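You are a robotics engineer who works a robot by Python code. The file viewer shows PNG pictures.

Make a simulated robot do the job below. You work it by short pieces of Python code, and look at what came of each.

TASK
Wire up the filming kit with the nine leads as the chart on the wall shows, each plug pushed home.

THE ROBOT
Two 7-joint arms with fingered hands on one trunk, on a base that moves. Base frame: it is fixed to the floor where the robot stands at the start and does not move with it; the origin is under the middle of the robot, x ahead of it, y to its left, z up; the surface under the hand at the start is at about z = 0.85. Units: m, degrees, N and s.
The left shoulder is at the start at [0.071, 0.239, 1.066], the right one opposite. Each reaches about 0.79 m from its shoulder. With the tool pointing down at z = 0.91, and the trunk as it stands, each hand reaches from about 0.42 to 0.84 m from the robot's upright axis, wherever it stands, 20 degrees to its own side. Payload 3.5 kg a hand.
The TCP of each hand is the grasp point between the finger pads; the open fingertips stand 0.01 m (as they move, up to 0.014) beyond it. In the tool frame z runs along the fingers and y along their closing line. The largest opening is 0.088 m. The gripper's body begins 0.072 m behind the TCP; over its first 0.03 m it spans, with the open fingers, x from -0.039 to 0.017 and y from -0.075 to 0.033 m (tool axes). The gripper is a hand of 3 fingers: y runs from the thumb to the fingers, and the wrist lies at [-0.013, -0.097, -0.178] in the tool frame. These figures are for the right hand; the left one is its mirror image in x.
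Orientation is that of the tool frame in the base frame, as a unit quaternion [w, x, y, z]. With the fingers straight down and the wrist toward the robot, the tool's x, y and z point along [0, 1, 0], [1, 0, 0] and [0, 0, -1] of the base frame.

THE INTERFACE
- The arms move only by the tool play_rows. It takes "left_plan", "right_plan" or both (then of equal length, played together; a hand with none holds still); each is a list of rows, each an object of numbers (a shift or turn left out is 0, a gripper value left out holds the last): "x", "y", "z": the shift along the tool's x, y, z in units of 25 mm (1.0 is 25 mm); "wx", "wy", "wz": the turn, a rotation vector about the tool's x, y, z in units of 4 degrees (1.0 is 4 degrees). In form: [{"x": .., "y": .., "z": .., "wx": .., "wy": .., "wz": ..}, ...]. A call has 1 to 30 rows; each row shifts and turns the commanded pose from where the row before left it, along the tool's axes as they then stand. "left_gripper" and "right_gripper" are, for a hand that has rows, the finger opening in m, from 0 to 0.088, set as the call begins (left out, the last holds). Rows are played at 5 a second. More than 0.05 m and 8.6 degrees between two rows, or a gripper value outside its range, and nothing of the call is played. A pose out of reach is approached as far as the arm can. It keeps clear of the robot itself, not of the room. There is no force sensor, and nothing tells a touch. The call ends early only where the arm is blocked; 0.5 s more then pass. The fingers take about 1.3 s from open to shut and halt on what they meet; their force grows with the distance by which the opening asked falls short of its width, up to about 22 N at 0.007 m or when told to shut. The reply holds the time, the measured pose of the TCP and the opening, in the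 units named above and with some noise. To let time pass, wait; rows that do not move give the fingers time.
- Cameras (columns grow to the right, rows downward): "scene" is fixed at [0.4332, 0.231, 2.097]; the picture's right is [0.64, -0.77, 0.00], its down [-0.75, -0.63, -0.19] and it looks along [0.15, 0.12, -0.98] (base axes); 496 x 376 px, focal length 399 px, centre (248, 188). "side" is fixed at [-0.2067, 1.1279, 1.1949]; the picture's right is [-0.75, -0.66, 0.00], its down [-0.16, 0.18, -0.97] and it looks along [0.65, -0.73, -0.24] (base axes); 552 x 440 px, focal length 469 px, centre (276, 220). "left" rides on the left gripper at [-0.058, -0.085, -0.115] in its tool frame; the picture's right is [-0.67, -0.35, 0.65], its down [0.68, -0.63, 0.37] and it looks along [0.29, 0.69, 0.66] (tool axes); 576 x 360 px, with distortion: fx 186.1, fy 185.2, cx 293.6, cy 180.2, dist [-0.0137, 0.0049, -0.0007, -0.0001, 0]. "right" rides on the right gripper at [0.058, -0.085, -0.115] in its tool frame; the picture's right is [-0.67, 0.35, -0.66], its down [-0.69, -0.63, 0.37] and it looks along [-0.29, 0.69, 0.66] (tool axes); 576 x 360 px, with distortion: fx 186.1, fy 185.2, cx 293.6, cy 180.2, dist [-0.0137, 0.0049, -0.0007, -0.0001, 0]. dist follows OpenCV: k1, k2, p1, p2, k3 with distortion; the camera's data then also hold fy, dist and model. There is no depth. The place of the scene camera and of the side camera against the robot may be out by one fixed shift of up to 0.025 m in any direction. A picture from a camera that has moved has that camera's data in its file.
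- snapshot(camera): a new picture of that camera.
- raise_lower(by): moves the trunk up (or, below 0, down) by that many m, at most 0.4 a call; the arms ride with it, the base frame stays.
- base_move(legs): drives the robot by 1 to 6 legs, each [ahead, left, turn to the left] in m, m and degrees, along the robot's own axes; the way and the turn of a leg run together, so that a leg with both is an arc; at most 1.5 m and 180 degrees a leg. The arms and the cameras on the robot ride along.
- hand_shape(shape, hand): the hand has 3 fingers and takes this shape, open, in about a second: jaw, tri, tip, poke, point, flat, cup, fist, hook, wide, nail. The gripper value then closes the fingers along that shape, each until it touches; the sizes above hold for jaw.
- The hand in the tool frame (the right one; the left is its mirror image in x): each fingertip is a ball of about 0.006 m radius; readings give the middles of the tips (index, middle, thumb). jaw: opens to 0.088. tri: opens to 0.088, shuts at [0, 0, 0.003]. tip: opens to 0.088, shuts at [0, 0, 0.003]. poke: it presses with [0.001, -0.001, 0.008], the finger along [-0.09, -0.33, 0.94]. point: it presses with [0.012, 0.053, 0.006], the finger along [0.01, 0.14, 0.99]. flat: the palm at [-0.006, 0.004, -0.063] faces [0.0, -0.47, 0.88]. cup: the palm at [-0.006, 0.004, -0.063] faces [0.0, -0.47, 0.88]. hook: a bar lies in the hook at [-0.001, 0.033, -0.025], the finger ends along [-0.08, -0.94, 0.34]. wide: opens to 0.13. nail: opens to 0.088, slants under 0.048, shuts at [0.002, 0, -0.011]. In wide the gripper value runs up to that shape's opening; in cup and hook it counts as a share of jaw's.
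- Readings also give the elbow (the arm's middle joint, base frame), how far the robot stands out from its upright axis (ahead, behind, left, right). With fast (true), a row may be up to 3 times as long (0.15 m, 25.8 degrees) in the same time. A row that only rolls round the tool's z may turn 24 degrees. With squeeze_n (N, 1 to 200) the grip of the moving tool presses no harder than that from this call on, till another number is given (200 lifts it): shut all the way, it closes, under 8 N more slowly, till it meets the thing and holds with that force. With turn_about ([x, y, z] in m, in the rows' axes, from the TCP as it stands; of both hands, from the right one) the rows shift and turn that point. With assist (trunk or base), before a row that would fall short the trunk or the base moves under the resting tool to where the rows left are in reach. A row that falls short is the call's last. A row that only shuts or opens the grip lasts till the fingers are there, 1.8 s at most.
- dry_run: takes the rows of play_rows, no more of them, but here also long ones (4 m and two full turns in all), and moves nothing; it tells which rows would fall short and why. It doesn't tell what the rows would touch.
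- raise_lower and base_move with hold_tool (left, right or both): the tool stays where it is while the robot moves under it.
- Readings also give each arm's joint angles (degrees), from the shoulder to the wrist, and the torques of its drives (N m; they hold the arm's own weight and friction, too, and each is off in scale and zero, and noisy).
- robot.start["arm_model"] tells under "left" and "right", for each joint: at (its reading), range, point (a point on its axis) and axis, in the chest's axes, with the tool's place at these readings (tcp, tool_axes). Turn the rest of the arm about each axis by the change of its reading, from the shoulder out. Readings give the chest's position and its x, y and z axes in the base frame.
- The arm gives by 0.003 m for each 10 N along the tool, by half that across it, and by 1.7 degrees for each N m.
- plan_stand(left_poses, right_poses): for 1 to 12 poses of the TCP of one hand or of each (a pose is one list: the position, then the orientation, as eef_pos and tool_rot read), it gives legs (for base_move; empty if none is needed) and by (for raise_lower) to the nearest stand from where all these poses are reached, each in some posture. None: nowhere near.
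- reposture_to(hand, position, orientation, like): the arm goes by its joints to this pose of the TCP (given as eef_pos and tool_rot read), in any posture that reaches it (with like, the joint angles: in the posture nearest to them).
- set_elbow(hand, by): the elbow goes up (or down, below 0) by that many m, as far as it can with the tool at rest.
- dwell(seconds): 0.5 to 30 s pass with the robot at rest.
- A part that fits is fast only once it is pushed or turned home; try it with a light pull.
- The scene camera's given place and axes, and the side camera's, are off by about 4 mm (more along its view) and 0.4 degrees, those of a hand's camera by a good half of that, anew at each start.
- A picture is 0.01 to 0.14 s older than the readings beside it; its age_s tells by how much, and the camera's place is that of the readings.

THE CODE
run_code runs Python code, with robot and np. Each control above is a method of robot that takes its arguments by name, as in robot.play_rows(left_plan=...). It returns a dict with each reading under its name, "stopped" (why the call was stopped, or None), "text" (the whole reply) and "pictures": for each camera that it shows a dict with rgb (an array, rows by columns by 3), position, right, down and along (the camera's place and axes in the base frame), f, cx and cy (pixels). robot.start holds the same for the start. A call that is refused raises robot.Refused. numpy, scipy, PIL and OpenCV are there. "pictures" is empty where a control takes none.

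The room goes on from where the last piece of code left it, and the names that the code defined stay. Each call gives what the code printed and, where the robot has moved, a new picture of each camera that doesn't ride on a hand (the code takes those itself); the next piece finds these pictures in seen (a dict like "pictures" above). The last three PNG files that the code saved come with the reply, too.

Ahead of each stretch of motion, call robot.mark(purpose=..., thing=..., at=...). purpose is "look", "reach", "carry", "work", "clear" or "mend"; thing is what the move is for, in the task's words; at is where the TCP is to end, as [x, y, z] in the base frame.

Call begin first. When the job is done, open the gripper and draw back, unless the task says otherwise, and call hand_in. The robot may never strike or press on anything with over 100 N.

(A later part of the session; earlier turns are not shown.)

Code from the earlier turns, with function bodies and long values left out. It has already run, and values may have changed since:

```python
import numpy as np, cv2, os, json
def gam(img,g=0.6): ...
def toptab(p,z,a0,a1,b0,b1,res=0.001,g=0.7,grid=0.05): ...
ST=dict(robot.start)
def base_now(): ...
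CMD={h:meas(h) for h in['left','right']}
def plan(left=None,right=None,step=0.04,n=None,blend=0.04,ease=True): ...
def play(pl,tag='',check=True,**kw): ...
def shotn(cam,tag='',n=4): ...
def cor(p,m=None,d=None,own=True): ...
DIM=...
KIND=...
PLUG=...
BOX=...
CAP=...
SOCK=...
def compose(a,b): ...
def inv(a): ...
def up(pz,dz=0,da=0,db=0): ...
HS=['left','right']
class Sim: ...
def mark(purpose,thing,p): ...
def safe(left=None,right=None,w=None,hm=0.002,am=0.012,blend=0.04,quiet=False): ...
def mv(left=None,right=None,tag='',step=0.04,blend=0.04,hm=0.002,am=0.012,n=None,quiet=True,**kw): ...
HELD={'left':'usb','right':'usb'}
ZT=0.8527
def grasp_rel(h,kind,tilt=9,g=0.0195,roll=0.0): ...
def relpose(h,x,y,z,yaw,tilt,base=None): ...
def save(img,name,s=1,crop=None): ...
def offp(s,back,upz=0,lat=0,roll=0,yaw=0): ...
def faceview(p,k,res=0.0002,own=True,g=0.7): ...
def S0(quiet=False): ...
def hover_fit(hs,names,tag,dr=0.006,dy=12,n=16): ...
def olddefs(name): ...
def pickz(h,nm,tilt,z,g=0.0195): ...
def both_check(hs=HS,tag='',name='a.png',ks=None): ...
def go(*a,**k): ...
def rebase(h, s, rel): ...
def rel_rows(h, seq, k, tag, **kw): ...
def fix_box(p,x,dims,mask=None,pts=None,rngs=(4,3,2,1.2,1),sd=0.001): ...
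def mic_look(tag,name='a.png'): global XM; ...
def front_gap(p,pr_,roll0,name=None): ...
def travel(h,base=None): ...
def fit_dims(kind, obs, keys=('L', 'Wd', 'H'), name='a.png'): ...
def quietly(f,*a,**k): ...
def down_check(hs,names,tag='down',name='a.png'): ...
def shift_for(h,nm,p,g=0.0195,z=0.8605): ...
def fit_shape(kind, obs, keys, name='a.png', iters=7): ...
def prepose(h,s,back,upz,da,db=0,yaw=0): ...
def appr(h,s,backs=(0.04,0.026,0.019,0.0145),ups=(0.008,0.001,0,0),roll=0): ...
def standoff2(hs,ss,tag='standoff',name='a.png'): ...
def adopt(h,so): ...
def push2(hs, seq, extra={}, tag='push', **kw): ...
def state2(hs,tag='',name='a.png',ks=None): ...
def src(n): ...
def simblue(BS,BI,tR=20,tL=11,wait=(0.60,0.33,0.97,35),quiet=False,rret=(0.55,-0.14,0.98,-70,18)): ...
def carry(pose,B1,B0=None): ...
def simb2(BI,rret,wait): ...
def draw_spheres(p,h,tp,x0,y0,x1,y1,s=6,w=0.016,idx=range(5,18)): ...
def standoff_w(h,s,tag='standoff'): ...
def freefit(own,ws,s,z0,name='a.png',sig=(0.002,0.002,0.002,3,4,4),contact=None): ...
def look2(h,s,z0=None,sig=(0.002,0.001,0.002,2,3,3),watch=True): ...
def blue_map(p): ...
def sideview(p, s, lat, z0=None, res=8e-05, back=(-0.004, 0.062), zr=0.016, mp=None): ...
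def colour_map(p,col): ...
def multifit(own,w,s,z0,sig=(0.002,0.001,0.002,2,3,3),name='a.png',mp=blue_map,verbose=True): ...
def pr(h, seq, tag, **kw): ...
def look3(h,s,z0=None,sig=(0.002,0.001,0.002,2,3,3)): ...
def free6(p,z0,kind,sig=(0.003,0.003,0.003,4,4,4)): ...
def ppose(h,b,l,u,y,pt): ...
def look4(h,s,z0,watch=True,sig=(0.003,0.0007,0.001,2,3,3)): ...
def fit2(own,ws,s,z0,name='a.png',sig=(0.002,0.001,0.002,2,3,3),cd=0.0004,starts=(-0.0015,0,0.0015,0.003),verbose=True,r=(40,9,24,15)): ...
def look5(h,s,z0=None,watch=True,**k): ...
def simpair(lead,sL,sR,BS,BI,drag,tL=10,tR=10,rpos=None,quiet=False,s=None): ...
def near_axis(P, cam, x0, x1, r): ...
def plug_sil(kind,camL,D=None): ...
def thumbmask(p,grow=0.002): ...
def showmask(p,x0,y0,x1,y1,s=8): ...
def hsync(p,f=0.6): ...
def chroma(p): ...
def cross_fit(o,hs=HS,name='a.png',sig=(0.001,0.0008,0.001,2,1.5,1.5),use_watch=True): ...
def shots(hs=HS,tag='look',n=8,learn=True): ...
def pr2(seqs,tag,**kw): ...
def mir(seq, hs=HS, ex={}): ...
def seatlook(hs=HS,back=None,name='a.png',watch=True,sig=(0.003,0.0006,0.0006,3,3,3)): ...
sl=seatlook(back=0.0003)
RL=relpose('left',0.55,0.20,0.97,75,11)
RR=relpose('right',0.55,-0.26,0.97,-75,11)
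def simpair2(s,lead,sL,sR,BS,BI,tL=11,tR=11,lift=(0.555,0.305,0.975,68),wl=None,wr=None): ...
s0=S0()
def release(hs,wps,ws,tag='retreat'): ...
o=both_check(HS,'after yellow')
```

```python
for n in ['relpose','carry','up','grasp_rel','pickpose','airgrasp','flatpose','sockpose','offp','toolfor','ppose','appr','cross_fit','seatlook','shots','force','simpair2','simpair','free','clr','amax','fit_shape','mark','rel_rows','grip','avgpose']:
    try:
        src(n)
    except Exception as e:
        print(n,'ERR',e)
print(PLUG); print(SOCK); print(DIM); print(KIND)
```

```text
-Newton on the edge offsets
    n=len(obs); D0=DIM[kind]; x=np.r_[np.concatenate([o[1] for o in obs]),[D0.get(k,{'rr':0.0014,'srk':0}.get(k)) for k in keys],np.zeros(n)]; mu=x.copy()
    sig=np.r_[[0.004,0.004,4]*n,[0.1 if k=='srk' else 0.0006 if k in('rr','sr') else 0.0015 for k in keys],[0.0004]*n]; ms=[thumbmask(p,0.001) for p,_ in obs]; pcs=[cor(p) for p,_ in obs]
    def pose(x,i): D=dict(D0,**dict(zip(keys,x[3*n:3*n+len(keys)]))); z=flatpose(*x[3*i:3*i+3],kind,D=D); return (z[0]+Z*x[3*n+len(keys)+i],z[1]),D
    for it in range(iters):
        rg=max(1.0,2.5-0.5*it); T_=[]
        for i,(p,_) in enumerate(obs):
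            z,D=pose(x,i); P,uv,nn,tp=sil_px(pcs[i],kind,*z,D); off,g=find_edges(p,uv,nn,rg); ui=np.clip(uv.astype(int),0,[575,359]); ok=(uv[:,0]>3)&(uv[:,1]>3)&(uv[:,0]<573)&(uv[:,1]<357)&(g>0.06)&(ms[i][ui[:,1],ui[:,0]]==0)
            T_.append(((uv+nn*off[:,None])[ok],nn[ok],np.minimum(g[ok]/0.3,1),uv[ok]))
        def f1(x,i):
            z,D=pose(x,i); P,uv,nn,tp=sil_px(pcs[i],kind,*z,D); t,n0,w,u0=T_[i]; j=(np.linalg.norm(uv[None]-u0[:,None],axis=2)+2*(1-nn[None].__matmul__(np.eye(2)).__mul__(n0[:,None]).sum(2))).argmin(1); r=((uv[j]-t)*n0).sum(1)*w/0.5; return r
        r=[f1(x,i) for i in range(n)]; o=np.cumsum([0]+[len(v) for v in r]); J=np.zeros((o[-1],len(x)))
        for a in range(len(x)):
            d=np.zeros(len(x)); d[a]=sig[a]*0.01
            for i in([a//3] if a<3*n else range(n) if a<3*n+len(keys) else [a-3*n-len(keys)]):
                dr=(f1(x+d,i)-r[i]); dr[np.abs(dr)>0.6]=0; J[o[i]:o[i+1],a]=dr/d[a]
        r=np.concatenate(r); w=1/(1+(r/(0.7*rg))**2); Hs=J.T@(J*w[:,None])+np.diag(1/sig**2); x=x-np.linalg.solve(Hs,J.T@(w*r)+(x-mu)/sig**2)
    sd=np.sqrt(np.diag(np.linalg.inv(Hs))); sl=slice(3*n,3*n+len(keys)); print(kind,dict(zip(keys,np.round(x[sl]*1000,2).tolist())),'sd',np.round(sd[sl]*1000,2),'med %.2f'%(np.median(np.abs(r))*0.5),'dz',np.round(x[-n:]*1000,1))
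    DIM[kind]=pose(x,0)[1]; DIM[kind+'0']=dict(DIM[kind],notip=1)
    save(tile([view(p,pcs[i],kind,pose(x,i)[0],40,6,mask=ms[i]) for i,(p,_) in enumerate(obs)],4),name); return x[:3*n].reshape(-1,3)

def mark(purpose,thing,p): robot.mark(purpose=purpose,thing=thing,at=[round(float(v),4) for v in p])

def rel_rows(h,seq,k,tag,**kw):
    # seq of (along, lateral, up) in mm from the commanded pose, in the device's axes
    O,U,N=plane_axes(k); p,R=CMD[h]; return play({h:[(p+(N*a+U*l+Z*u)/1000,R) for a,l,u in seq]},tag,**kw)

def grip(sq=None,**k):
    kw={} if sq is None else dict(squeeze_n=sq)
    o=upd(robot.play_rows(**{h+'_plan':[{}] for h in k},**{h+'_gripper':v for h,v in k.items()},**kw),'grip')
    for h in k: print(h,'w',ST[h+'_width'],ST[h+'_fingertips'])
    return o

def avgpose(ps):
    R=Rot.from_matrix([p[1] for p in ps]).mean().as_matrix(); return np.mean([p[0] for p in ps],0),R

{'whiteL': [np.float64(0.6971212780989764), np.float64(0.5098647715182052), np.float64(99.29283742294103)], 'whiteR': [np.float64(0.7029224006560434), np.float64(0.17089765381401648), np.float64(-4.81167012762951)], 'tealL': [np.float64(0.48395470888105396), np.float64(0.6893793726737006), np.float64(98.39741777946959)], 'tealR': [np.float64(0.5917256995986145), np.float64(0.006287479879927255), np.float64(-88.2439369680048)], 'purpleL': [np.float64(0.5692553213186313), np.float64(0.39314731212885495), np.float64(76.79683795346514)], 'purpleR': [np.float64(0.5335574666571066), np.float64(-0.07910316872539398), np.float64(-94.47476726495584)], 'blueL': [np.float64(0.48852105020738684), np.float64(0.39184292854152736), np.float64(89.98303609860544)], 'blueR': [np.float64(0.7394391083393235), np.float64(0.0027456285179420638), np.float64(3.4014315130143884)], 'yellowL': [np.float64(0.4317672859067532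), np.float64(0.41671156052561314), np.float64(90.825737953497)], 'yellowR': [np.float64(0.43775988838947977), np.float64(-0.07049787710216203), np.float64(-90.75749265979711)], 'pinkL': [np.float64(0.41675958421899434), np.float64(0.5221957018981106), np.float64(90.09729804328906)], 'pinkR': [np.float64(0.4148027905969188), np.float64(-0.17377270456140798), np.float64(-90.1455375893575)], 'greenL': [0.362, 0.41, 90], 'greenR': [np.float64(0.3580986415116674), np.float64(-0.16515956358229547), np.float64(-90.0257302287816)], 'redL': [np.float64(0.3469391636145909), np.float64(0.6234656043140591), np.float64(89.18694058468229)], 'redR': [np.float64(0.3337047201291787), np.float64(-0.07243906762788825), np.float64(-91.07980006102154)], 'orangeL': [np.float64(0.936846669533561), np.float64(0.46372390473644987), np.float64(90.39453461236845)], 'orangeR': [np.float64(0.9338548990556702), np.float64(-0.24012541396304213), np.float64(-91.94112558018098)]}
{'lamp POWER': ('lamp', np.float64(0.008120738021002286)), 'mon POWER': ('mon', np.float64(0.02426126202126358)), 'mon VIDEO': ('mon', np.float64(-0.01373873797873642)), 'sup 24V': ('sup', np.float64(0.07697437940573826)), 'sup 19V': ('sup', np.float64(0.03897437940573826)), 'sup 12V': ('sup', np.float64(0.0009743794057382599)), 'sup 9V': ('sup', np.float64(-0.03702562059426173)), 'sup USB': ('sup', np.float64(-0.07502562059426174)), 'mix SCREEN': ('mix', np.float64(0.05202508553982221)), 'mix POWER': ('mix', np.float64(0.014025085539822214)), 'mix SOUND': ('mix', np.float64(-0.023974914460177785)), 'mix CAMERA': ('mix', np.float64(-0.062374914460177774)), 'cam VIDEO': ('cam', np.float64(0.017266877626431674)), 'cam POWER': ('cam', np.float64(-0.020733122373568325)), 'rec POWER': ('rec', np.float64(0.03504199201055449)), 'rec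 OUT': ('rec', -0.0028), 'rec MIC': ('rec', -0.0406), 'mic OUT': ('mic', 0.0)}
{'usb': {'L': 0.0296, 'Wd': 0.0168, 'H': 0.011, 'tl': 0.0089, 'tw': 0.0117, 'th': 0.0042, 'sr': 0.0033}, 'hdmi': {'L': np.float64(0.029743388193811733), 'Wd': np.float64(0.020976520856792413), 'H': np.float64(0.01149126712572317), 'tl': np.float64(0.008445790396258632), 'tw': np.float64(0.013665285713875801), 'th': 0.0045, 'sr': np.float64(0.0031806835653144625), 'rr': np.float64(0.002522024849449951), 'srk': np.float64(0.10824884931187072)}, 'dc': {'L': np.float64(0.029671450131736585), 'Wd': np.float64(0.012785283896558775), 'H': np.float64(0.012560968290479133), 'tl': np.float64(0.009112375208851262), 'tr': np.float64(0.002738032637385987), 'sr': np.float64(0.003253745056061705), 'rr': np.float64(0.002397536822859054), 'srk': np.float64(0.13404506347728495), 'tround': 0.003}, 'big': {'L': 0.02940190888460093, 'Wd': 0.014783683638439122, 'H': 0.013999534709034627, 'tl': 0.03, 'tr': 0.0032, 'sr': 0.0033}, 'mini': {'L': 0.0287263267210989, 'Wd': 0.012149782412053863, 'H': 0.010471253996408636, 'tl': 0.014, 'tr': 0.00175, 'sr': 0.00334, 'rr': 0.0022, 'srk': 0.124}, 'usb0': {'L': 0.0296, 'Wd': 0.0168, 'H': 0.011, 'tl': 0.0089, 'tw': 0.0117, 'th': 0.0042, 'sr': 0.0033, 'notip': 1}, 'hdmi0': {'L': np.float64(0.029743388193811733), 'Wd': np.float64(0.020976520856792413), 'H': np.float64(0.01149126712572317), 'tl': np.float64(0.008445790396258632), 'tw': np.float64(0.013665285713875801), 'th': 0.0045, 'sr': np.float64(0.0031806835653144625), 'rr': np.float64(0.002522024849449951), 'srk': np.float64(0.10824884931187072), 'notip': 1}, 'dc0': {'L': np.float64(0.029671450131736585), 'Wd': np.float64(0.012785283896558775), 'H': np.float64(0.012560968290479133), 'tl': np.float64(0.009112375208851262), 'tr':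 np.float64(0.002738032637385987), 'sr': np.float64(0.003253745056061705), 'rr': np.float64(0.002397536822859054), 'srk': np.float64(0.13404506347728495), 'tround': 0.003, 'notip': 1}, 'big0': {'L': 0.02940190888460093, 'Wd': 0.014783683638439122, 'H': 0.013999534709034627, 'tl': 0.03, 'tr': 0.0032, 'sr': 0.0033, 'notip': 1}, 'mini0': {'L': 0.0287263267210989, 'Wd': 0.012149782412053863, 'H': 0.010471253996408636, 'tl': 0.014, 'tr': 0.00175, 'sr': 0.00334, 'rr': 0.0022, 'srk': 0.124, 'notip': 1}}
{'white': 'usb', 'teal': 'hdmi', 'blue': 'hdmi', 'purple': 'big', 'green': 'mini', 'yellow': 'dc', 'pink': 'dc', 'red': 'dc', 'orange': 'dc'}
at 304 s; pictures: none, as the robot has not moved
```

```python
for n in ['shotn','toptab','sideview','zoom','save','tile','view','faceview','look4','look5','freefit','seat_multi','joint_fit']:
    try: src(n)
    except Exception as e: print(n,'ERR',e)
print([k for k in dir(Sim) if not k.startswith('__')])
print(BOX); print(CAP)
```

```text
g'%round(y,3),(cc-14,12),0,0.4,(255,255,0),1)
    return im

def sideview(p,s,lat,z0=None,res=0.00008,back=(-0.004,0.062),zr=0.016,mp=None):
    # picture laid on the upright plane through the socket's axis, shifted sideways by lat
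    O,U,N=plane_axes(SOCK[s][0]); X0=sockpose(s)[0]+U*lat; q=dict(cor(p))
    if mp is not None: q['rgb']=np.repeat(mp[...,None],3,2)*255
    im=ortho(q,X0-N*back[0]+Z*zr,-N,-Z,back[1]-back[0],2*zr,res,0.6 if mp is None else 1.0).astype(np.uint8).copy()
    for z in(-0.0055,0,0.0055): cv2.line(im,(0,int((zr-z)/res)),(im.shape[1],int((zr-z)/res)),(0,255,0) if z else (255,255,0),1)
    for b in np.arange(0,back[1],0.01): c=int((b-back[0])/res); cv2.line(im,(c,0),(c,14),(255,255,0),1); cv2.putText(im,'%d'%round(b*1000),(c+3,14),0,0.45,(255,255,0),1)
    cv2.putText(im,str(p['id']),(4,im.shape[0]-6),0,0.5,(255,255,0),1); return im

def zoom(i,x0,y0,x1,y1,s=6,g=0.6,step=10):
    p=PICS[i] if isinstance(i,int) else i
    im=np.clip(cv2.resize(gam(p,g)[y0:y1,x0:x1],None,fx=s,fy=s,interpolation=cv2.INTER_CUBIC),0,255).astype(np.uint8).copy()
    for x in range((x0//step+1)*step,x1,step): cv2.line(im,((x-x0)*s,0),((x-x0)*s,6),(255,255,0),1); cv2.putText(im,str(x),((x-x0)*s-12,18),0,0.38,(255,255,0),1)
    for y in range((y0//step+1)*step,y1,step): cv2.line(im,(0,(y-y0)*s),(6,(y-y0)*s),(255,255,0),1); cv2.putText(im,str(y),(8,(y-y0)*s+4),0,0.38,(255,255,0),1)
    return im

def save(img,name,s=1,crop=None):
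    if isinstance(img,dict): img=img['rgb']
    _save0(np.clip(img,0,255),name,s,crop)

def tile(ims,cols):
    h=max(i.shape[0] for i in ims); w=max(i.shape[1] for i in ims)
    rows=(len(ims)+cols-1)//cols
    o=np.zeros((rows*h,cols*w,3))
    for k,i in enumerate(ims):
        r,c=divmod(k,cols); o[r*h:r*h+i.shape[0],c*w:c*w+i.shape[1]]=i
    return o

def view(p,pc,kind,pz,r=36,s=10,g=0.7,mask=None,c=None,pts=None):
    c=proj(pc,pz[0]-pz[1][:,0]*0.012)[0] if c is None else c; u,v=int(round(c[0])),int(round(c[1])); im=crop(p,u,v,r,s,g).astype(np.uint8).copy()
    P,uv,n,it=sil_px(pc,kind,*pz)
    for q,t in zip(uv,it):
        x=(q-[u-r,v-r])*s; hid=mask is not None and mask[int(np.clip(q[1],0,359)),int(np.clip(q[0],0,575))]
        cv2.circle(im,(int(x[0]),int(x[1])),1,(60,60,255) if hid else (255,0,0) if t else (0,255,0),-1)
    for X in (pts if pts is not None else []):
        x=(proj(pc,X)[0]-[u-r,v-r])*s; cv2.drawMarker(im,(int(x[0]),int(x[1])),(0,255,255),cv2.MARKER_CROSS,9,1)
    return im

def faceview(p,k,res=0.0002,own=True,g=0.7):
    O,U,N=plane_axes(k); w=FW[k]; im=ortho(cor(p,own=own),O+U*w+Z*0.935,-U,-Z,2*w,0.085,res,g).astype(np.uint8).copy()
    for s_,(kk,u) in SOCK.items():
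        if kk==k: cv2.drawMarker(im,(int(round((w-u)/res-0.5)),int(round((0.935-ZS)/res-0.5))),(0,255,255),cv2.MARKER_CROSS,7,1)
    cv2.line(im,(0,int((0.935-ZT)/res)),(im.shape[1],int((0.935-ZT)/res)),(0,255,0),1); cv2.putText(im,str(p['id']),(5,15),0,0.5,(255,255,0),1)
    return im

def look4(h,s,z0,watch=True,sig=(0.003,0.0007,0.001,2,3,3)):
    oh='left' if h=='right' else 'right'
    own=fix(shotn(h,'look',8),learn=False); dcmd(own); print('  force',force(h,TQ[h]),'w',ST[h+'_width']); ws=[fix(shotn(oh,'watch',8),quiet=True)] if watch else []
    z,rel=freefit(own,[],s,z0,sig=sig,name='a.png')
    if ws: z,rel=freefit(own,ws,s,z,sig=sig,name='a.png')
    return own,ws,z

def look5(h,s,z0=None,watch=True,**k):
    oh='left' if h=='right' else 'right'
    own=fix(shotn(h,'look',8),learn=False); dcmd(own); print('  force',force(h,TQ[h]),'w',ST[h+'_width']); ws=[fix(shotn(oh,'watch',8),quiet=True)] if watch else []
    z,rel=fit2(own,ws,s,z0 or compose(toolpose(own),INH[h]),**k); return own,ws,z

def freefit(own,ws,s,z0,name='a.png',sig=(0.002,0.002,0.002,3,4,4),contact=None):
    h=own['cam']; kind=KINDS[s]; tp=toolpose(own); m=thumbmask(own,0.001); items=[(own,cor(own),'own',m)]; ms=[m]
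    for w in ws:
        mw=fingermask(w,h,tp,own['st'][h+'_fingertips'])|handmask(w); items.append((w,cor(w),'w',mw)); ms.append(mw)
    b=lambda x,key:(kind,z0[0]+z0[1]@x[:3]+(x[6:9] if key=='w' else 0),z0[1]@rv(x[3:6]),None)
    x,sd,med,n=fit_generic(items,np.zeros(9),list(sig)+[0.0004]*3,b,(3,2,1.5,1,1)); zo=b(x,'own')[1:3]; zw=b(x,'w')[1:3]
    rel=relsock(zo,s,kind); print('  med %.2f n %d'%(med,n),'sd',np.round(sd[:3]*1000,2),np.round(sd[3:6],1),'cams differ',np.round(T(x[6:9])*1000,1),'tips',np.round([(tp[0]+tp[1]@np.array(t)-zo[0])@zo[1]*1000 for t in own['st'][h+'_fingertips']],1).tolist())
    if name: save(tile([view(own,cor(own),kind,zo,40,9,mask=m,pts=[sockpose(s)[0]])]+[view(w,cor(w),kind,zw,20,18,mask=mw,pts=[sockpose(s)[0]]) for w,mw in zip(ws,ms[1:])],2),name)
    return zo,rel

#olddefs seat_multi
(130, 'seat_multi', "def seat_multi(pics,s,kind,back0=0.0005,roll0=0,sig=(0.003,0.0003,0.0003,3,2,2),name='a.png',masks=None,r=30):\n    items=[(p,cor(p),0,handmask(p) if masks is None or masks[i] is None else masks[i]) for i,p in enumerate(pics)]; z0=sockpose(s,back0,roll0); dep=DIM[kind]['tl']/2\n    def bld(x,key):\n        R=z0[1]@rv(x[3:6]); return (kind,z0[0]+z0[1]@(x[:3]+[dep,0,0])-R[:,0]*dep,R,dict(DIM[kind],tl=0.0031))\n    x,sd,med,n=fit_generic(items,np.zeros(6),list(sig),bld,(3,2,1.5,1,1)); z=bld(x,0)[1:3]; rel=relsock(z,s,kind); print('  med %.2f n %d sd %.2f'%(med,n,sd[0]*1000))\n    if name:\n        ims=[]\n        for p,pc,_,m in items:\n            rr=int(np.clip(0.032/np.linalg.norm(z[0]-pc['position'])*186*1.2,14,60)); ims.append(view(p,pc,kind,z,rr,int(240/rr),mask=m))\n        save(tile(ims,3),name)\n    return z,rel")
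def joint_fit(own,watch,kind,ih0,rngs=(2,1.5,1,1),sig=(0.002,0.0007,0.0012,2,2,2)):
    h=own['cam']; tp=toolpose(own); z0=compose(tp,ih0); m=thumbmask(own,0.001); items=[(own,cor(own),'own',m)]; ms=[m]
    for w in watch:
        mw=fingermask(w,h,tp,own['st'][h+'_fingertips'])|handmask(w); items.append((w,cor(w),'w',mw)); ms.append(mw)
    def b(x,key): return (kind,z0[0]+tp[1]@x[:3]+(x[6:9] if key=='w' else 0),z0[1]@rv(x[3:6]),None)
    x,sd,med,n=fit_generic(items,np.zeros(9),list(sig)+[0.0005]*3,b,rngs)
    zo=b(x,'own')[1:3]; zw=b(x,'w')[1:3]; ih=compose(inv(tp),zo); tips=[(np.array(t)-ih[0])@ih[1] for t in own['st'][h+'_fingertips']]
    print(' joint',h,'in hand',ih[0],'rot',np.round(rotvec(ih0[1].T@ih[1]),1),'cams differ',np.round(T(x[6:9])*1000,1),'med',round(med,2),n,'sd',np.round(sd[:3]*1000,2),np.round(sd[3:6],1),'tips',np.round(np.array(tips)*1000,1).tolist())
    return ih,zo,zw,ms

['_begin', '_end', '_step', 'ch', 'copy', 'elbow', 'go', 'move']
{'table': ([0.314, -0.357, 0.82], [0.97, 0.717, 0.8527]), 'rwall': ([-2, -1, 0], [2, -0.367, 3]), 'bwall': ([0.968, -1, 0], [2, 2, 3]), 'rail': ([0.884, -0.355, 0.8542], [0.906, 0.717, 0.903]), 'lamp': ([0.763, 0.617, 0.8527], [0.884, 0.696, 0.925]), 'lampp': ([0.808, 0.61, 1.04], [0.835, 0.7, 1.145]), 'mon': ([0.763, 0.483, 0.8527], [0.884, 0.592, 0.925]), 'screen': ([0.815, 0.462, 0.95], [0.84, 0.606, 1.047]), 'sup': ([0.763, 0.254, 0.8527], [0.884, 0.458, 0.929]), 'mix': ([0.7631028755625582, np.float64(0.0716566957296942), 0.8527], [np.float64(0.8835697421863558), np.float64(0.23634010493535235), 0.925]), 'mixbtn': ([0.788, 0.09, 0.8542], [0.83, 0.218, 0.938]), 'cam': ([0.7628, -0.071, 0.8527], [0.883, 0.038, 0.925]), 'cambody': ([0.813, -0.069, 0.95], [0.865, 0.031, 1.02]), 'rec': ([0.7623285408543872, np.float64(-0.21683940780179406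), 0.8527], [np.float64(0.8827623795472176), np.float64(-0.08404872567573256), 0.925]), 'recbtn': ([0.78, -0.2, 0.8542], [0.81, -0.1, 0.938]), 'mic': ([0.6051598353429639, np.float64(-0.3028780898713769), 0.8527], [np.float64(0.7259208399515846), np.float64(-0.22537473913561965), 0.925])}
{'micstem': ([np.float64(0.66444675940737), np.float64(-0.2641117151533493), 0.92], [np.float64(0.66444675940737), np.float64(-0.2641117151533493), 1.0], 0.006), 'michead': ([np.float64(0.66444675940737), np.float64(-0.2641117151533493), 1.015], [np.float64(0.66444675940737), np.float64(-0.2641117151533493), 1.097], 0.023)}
at 304 s; pictures: none, as the robot has not moved
```

```python
for n in ['relpose','carry','up','grasp_rel','pickpose','airgrasp','flatpose','sockpose','offp','toolfor','ppose','appr','cross_fit','seatlook','shots','force']:
    try:
        src(n)
    except Exception as e:
        print(n,'ERR',e)
```

```text
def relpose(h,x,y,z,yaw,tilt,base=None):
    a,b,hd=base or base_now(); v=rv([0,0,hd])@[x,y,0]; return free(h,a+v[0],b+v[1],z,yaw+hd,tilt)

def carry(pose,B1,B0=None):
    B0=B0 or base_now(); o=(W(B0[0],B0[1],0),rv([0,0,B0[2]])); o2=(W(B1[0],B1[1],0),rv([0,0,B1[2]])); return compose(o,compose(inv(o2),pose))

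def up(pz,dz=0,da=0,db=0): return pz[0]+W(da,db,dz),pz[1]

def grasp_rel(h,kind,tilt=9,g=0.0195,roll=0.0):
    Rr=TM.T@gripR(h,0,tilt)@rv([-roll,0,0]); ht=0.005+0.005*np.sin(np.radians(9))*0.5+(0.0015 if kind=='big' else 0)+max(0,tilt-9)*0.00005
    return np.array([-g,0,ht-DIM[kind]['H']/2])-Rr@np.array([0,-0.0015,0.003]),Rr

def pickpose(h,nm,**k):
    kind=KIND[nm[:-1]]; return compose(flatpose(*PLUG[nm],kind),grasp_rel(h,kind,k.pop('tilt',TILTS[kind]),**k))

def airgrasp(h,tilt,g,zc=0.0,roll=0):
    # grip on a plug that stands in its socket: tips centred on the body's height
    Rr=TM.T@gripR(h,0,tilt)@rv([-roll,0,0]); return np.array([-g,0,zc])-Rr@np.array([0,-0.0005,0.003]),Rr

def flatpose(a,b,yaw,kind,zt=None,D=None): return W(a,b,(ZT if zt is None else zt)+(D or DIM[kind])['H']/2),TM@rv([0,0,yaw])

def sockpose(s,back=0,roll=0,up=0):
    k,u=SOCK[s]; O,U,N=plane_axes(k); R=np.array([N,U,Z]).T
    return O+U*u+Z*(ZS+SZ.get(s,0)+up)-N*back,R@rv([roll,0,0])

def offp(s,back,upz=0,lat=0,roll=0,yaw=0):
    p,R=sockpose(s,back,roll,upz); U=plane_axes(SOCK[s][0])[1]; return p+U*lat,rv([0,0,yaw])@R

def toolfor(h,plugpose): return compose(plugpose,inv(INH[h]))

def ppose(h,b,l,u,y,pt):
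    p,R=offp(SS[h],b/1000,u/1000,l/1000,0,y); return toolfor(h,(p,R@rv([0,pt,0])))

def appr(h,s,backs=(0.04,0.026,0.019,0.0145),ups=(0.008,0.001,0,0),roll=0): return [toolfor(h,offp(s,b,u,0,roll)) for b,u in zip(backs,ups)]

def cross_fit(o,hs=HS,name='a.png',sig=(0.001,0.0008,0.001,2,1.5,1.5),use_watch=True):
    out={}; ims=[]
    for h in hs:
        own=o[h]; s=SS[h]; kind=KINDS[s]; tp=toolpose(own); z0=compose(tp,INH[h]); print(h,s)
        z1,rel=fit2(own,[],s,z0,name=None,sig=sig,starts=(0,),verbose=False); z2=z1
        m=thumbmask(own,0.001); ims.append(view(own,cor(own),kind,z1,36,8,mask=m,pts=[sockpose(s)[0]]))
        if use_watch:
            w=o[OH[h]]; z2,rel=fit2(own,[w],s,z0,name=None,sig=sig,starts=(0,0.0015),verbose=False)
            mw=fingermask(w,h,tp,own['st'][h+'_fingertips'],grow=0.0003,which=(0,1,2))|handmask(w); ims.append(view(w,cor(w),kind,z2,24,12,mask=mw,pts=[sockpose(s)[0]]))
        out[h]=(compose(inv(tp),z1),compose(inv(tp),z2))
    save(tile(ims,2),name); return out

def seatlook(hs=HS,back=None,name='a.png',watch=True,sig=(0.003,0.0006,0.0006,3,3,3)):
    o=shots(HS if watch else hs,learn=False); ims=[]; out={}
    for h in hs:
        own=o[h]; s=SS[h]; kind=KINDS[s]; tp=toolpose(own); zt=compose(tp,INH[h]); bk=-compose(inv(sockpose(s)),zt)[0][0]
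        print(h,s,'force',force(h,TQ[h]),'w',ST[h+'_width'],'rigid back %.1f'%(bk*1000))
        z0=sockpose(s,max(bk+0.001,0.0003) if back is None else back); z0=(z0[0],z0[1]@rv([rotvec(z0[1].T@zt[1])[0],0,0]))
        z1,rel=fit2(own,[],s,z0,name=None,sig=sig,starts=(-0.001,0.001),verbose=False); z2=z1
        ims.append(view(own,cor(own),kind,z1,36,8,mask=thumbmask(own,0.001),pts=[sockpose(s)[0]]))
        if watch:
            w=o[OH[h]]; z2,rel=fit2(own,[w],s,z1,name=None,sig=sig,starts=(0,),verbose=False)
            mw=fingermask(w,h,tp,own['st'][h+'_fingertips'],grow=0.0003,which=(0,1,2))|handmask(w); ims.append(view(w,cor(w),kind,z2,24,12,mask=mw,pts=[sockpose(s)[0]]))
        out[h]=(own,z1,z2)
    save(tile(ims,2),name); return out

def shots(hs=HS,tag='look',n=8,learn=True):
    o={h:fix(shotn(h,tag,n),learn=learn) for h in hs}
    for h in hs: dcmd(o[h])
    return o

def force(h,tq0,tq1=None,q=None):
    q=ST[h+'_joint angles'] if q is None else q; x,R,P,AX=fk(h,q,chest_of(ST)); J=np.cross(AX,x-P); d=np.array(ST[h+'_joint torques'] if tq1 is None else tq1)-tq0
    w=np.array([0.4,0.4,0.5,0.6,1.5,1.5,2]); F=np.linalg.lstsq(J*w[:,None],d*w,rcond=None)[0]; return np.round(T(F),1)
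at 304 s; pictures: none, as the robot has not moved
```

```python
for n in ['simpair2','simpair','free','clr','amax','S0','shotn','toptab','fix','stat','ss','hand_spheres']:
    try:
        src(n)
    except Exception as e:
        print(n,'ERR',e)
```

```text
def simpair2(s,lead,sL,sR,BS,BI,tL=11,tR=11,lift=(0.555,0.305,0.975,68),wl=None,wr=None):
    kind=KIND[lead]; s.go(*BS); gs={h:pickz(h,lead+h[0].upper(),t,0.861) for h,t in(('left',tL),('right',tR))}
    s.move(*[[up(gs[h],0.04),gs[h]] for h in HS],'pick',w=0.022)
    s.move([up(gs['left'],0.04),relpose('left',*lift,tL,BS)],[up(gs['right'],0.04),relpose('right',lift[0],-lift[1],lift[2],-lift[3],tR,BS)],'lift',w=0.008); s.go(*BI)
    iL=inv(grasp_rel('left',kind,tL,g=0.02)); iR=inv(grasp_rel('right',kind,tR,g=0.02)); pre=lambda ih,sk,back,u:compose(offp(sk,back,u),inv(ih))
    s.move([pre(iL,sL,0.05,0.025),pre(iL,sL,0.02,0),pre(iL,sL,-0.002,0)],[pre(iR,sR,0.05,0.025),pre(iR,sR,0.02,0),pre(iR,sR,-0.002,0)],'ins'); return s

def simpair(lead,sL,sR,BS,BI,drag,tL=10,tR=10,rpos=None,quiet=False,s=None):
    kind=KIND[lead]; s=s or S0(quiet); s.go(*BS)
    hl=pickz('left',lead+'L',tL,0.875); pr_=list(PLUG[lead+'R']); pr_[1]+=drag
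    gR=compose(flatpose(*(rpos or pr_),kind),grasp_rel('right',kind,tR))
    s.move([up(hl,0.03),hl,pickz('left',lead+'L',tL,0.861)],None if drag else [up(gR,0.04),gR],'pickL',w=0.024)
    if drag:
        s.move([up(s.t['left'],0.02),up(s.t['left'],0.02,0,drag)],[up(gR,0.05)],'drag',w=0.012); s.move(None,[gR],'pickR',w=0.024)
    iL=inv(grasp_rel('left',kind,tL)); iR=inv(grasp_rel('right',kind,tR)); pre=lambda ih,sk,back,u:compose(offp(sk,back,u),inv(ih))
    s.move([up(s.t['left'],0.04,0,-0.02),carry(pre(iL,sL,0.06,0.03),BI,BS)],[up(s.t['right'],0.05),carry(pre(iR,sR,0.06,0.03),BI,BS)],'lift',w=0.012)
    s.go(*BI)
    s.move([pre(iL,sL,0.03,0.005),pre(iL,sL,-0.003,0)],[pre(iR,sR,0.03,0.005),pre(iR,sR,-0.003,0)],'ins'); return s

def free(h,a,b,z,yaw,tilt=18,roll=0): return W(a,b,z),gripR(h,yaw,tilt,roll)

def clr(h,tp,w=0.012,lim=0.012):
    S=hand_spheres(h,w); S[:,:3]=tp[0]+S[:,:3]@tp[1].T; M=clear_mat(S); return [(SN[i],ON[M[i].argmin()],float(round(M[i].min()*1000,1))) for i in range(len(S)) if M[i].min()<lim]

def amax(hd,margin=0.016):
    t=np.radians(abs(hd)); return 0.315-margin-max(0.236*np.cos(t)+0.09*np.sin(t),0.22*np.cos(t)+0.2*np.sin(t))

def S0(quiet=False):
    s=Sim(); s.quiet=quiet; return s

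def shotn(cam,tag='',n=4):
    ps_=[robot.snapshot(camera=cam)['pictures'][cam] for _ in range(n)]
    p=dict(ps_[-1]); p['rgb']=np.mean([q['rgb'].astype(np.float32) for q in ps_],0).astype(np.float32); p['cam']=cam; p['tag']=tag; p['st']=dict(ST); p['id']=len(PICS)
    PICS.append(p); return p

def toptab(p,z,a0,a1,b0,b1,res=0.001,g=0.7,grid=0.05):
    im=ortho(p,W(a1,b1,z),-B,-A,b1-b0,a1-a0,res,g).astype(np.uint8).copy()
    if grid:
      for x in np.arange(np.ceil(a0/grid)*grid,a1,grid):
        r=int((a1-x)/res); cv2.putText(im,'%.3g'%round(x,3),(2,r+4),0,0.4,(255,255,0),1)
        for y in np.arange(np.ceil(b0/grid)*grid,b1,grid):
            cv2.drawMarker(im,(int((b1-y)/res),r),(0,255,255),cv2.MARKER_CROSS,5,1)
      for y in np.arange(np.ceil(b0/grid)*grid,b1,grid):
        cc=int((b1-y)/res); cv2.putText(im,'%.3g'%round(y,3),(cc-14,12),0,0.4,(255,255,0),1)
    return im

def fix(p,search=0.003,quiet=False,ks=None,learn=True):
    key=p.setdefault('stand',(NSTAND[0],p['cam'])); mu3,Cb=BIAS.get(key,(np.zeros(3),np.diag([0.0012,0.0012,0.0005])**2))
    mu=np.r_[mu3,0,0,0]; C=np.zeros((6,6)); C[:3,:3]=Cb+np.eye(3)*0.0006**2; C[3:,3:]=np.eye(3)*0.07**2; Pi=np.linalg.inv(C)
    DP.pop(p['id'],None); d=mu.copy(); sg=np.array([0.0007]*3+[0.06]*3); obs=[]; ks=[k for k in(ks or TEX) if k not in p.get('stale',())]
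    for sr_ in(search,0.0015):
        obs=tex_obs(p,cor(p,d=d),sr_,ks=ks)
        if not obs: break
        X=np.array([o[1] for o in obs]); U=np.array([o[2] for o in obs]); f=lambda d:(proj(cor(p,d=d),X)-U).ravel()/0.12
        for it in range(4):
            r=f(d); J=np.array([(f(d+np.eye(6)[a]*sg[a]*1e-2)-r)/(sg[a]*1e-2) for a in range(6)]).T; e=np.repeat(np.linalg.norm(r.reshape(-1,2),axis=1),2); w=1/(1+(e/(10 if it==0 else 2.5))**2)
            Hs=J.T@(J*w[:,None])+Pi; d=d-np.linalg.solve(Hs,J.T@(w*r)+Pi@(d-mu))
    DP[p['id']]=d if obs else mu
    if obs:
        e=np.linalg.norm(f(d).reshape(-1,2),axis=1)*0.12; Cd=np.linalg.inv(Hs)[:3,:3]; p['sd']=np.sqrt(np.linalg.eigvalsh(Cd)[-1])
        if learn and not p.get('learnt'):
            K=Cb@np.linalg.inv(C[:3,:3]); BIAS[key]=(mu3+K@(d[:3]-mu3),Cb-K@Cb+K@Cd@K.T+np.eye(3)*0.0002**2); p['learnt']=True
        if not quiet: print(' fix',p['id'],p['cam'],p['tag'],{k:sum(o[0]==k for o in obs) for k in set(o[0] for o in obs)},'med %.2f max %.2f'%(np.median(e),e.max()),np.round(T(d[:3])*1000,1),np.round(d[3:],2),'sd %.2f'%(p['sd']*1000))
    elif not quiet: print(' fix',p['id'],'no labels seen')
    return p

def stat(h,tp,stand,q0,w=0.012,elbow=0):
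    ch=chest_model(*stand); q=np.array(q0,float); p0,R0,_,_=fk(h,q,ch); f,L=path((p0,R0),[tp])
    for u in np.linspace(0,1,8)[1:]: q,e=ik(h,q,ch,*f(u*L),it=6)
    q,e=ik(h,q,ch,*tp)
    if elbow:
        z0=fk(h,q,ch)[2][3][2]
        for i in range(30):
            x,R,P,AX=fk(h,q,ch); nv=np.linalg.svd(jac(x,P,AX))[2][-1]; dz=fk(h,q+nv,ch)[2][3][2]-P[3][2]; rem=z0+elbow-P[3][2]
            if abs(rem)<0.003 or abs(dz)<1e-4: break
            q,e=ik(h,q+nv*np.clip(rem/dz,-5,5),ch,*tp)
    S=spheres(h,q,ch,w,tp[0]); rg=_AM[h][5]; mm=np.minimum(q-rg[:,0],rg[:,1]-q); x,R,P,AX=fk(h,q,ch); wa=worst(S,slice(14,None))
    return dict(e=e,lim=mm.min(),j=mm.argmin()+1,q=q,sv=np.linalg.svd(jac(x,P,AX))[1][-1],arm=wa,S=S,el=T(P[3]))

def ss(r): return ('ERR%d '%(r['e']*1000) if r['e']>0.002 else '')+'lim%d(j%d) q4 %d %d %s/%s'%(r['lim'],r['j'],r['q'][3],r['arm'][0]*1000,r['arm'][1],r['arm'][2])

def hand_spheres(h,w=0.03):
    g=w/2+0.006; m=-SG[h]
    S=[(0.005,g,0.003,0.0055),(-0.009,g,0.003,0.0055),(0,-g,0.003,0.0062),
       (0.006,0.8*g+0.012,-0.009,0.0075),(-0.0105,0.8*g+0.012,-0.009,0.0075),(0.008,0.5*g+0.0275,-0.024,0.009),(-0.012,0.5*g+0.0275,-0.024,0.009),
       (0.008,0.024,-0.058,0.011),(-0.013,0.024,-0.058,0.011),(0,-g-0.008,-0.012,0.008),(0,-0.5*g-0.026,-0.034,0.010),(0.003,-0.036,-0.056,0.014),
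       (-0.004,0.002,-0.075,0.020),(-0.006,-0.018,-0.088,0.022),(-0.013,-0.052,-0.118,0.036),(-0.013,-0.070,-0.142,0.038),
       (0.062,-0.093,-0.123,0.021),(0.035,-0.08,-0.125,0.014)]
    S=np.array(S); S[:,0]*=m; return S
at 304 s; pictures: none, as the robot has not moved
```

```python
sc=shotn('scene','before pink',8); sd_=shotn('side','before pink',8)
save(toptab(cor(sc),ZT+0.003,0.28,1.0,-0.38,0.74,res=0.0009),'a.png')
save(cv2.resize(gam(sd_),None,fx=2,fy=2,interpolation=cv2.INTER_CUBIC),'b.png')
print(base_now(), ST['left_width'],ST['right_width'])
```

```text
(np.float64(0.0503895597333896), np.float64(0.2662406097308883), 0.10000000000000142) 0.0179 0.0149
at 304 s; pictures: a.png, b.png
```

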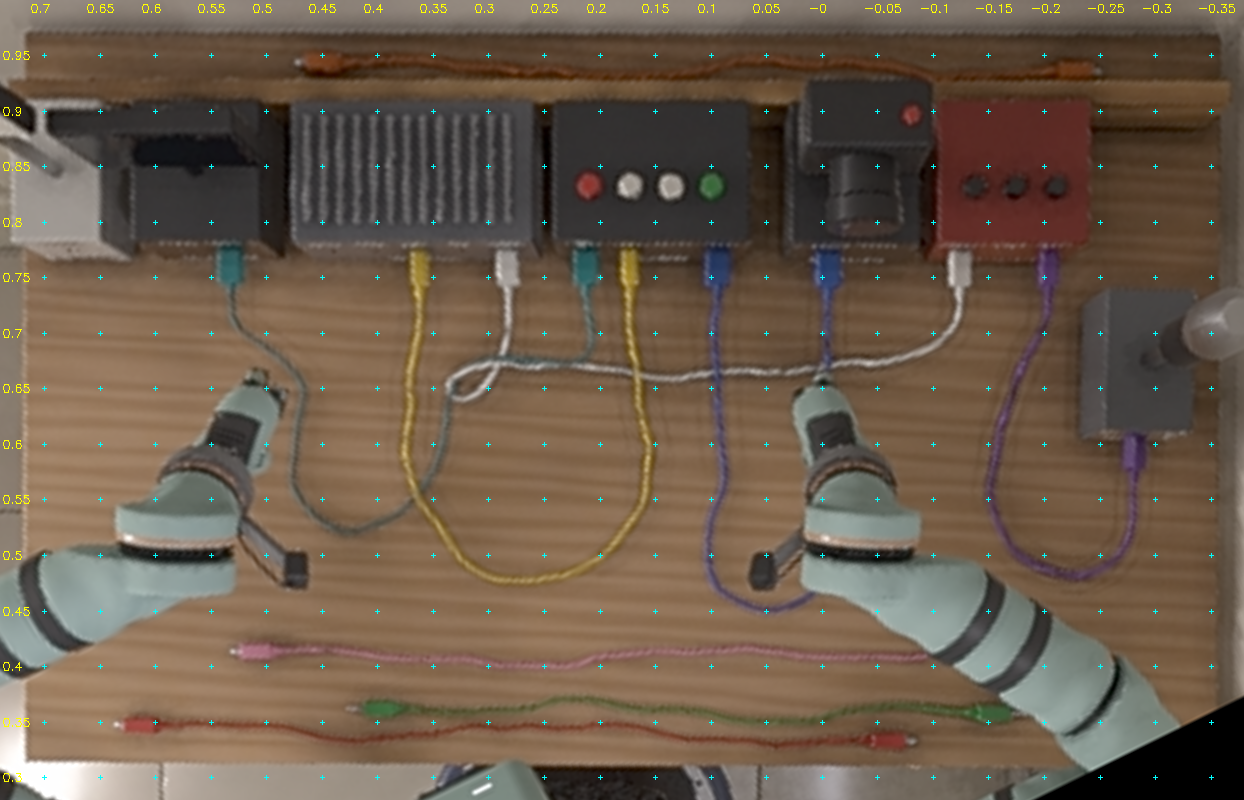

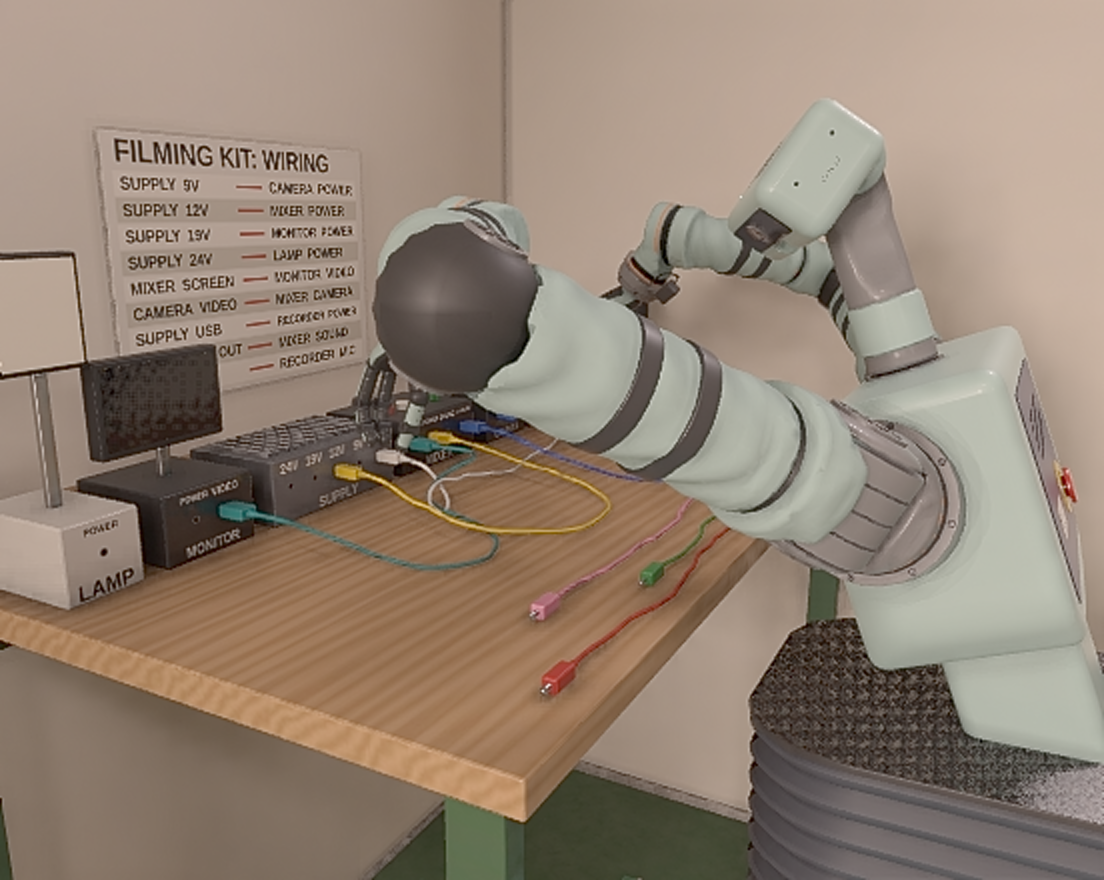

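```python
s=S0()
BS=(-0.115,0.26,0); BI=(0.056,0.465,0)
s=simpair2(s,'pink','mon POWER','sup 19V',BS,BI)
src('_go1'); src('Sim')
```

```text
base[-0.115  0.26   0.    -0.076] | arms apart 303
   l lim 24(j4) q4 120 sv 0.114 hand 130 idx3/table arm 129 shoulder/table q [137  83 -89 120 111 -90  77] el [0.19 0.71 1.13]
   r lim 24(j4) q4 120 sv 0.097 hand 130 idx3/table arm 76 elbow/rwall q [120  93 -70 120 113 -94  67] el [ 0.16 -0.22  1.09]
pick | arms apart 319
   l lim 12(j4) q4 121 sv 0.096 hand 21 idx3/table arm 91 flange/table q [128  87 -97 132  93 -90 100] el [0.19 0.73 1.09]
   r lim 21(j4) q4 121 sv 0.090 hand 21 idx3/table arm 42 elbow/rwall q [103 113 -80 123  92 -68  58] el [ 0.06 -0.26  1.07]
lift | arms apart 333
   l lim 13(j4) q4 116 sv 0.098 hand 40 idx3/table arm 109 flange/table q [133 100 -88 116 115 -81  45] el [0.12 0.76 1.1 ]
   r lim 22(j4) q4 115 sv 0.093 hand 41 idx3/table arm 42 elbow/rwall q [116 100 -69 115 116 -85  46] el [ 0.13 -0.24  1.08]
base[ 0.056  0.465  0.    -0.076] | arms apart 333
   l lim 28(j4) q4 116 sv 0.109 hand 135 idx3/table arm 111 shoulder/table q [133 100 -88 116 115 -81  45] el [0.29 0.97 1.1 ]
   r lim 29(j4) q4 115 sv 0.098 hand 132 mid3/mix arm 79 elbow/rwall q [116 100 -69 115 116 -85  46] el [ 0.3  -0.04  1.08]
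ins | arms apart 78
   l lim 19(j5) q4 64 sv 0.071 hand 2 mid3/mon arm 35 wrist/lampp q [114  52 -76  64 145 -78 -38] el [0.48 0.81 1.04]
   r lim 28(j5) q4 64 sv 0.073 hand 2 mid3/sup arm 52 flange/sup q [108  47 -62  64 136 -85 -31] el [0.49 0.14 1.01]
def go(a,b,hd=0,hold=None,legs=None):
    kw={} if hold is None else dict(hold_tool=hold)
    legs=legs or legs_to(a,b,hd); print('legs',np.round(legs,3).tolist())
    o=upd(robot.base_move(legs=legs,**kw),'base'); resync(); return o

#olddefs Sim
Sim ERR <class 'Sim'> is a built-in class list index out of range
at 304 s; pictures: none, as the robot has not moved
```

```python
hl=pickz('left','pinkL',11,0.878,g=0.0205); hr=pickz('right','pinkR',11,0.878,g=0.0205)
mark('reach','the plugs of the pink lead (SUPPLY 19V to MONITOR POWER)',hl[0])
go(-0.115,0.26,0); print(base_now())
hl=pickz('left','pinkL',11,0.878,g=0.0205); hr=pickz('right','pinkR',11,0.878,g=0.0205)
mv([up(hl,0.03),hl],[up(hr,0.03),hr],'hover pink',quiet=False,left_gripper=0.022,right_gripper=0.022)
hv=hover_fit(HS,['pinkL','pinkR'],'hover pink')
```

```text
legs [[-0.165, -0.006, -0.1]]
(np.float64(-0.10965420975915356), np.float64(0.2565699403322524), 0.20000000000000107)
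check | arms apart 315
   l lim 13(j4) q4 122 sv 0.098 hand 38 idx3/table arm 108 flange/table q [130  87 -97 131  97 -91  99] el [0.18 0.73 1.1 ]
   r lim 21(j4) q4 121 sv 0.092 hand 38 idx3/table arm 40 elbow/rwall q [105 114 -79 123  96 -72  58] el [ 0.06 -0.26  1.07]
  hover pink left at [0.4185 0.5021 0.8787] err mm [0.2 0.9 0.7] deg [-0.04  0.12  0.24] w 0.0193
  hover pink right at [ 0.4146 -0.1534  0.8789] err mm [-1.8 -0.7  0.9] deg [ 0.05 -0.02 -0.17] w 0.0191
 fix 268 left hover pink {'sup': 12, 'mon': 14, 'lamp': 2} med 0.08 max 0.68 [-0.9  0.5 -0.2] [-0.07 -0.01  0.02] sd 0.50
 tool minus cmd [-1.76  0.91  0.88] [-0.02  0.06  0.18]
pinkL search [ 0.4168  0.5222 90.0973] -> [ 0.4138  0.5224 90.6759] 0.253
pinkL [ 0.4138  0.5224 90.6759] -> [ 0.4137  0.5217 91.0639] med 0.1 58
 fix 269 right hover pink {'cam': 12, 'rec': 16} med 0.11 max 0.26 [-0.9 -1.  -0.1] [-0.01  0.   -0.01] sd 0.50
 tool minus cmd [-1.65 -0.36  1.43] [ 0.09 -0.08 -0.14]
pinkR search [  0.4148  -0.1738 -90.1455] -> [  0.416   -0.1741 -89.7914] 0.299
pinkR [  0.416   -0.1741 -89.7914] -> [  0.4159  -0.1741 -89.8843] med 0.09 58
at 308 s; pictures: scene, side, a.png
```

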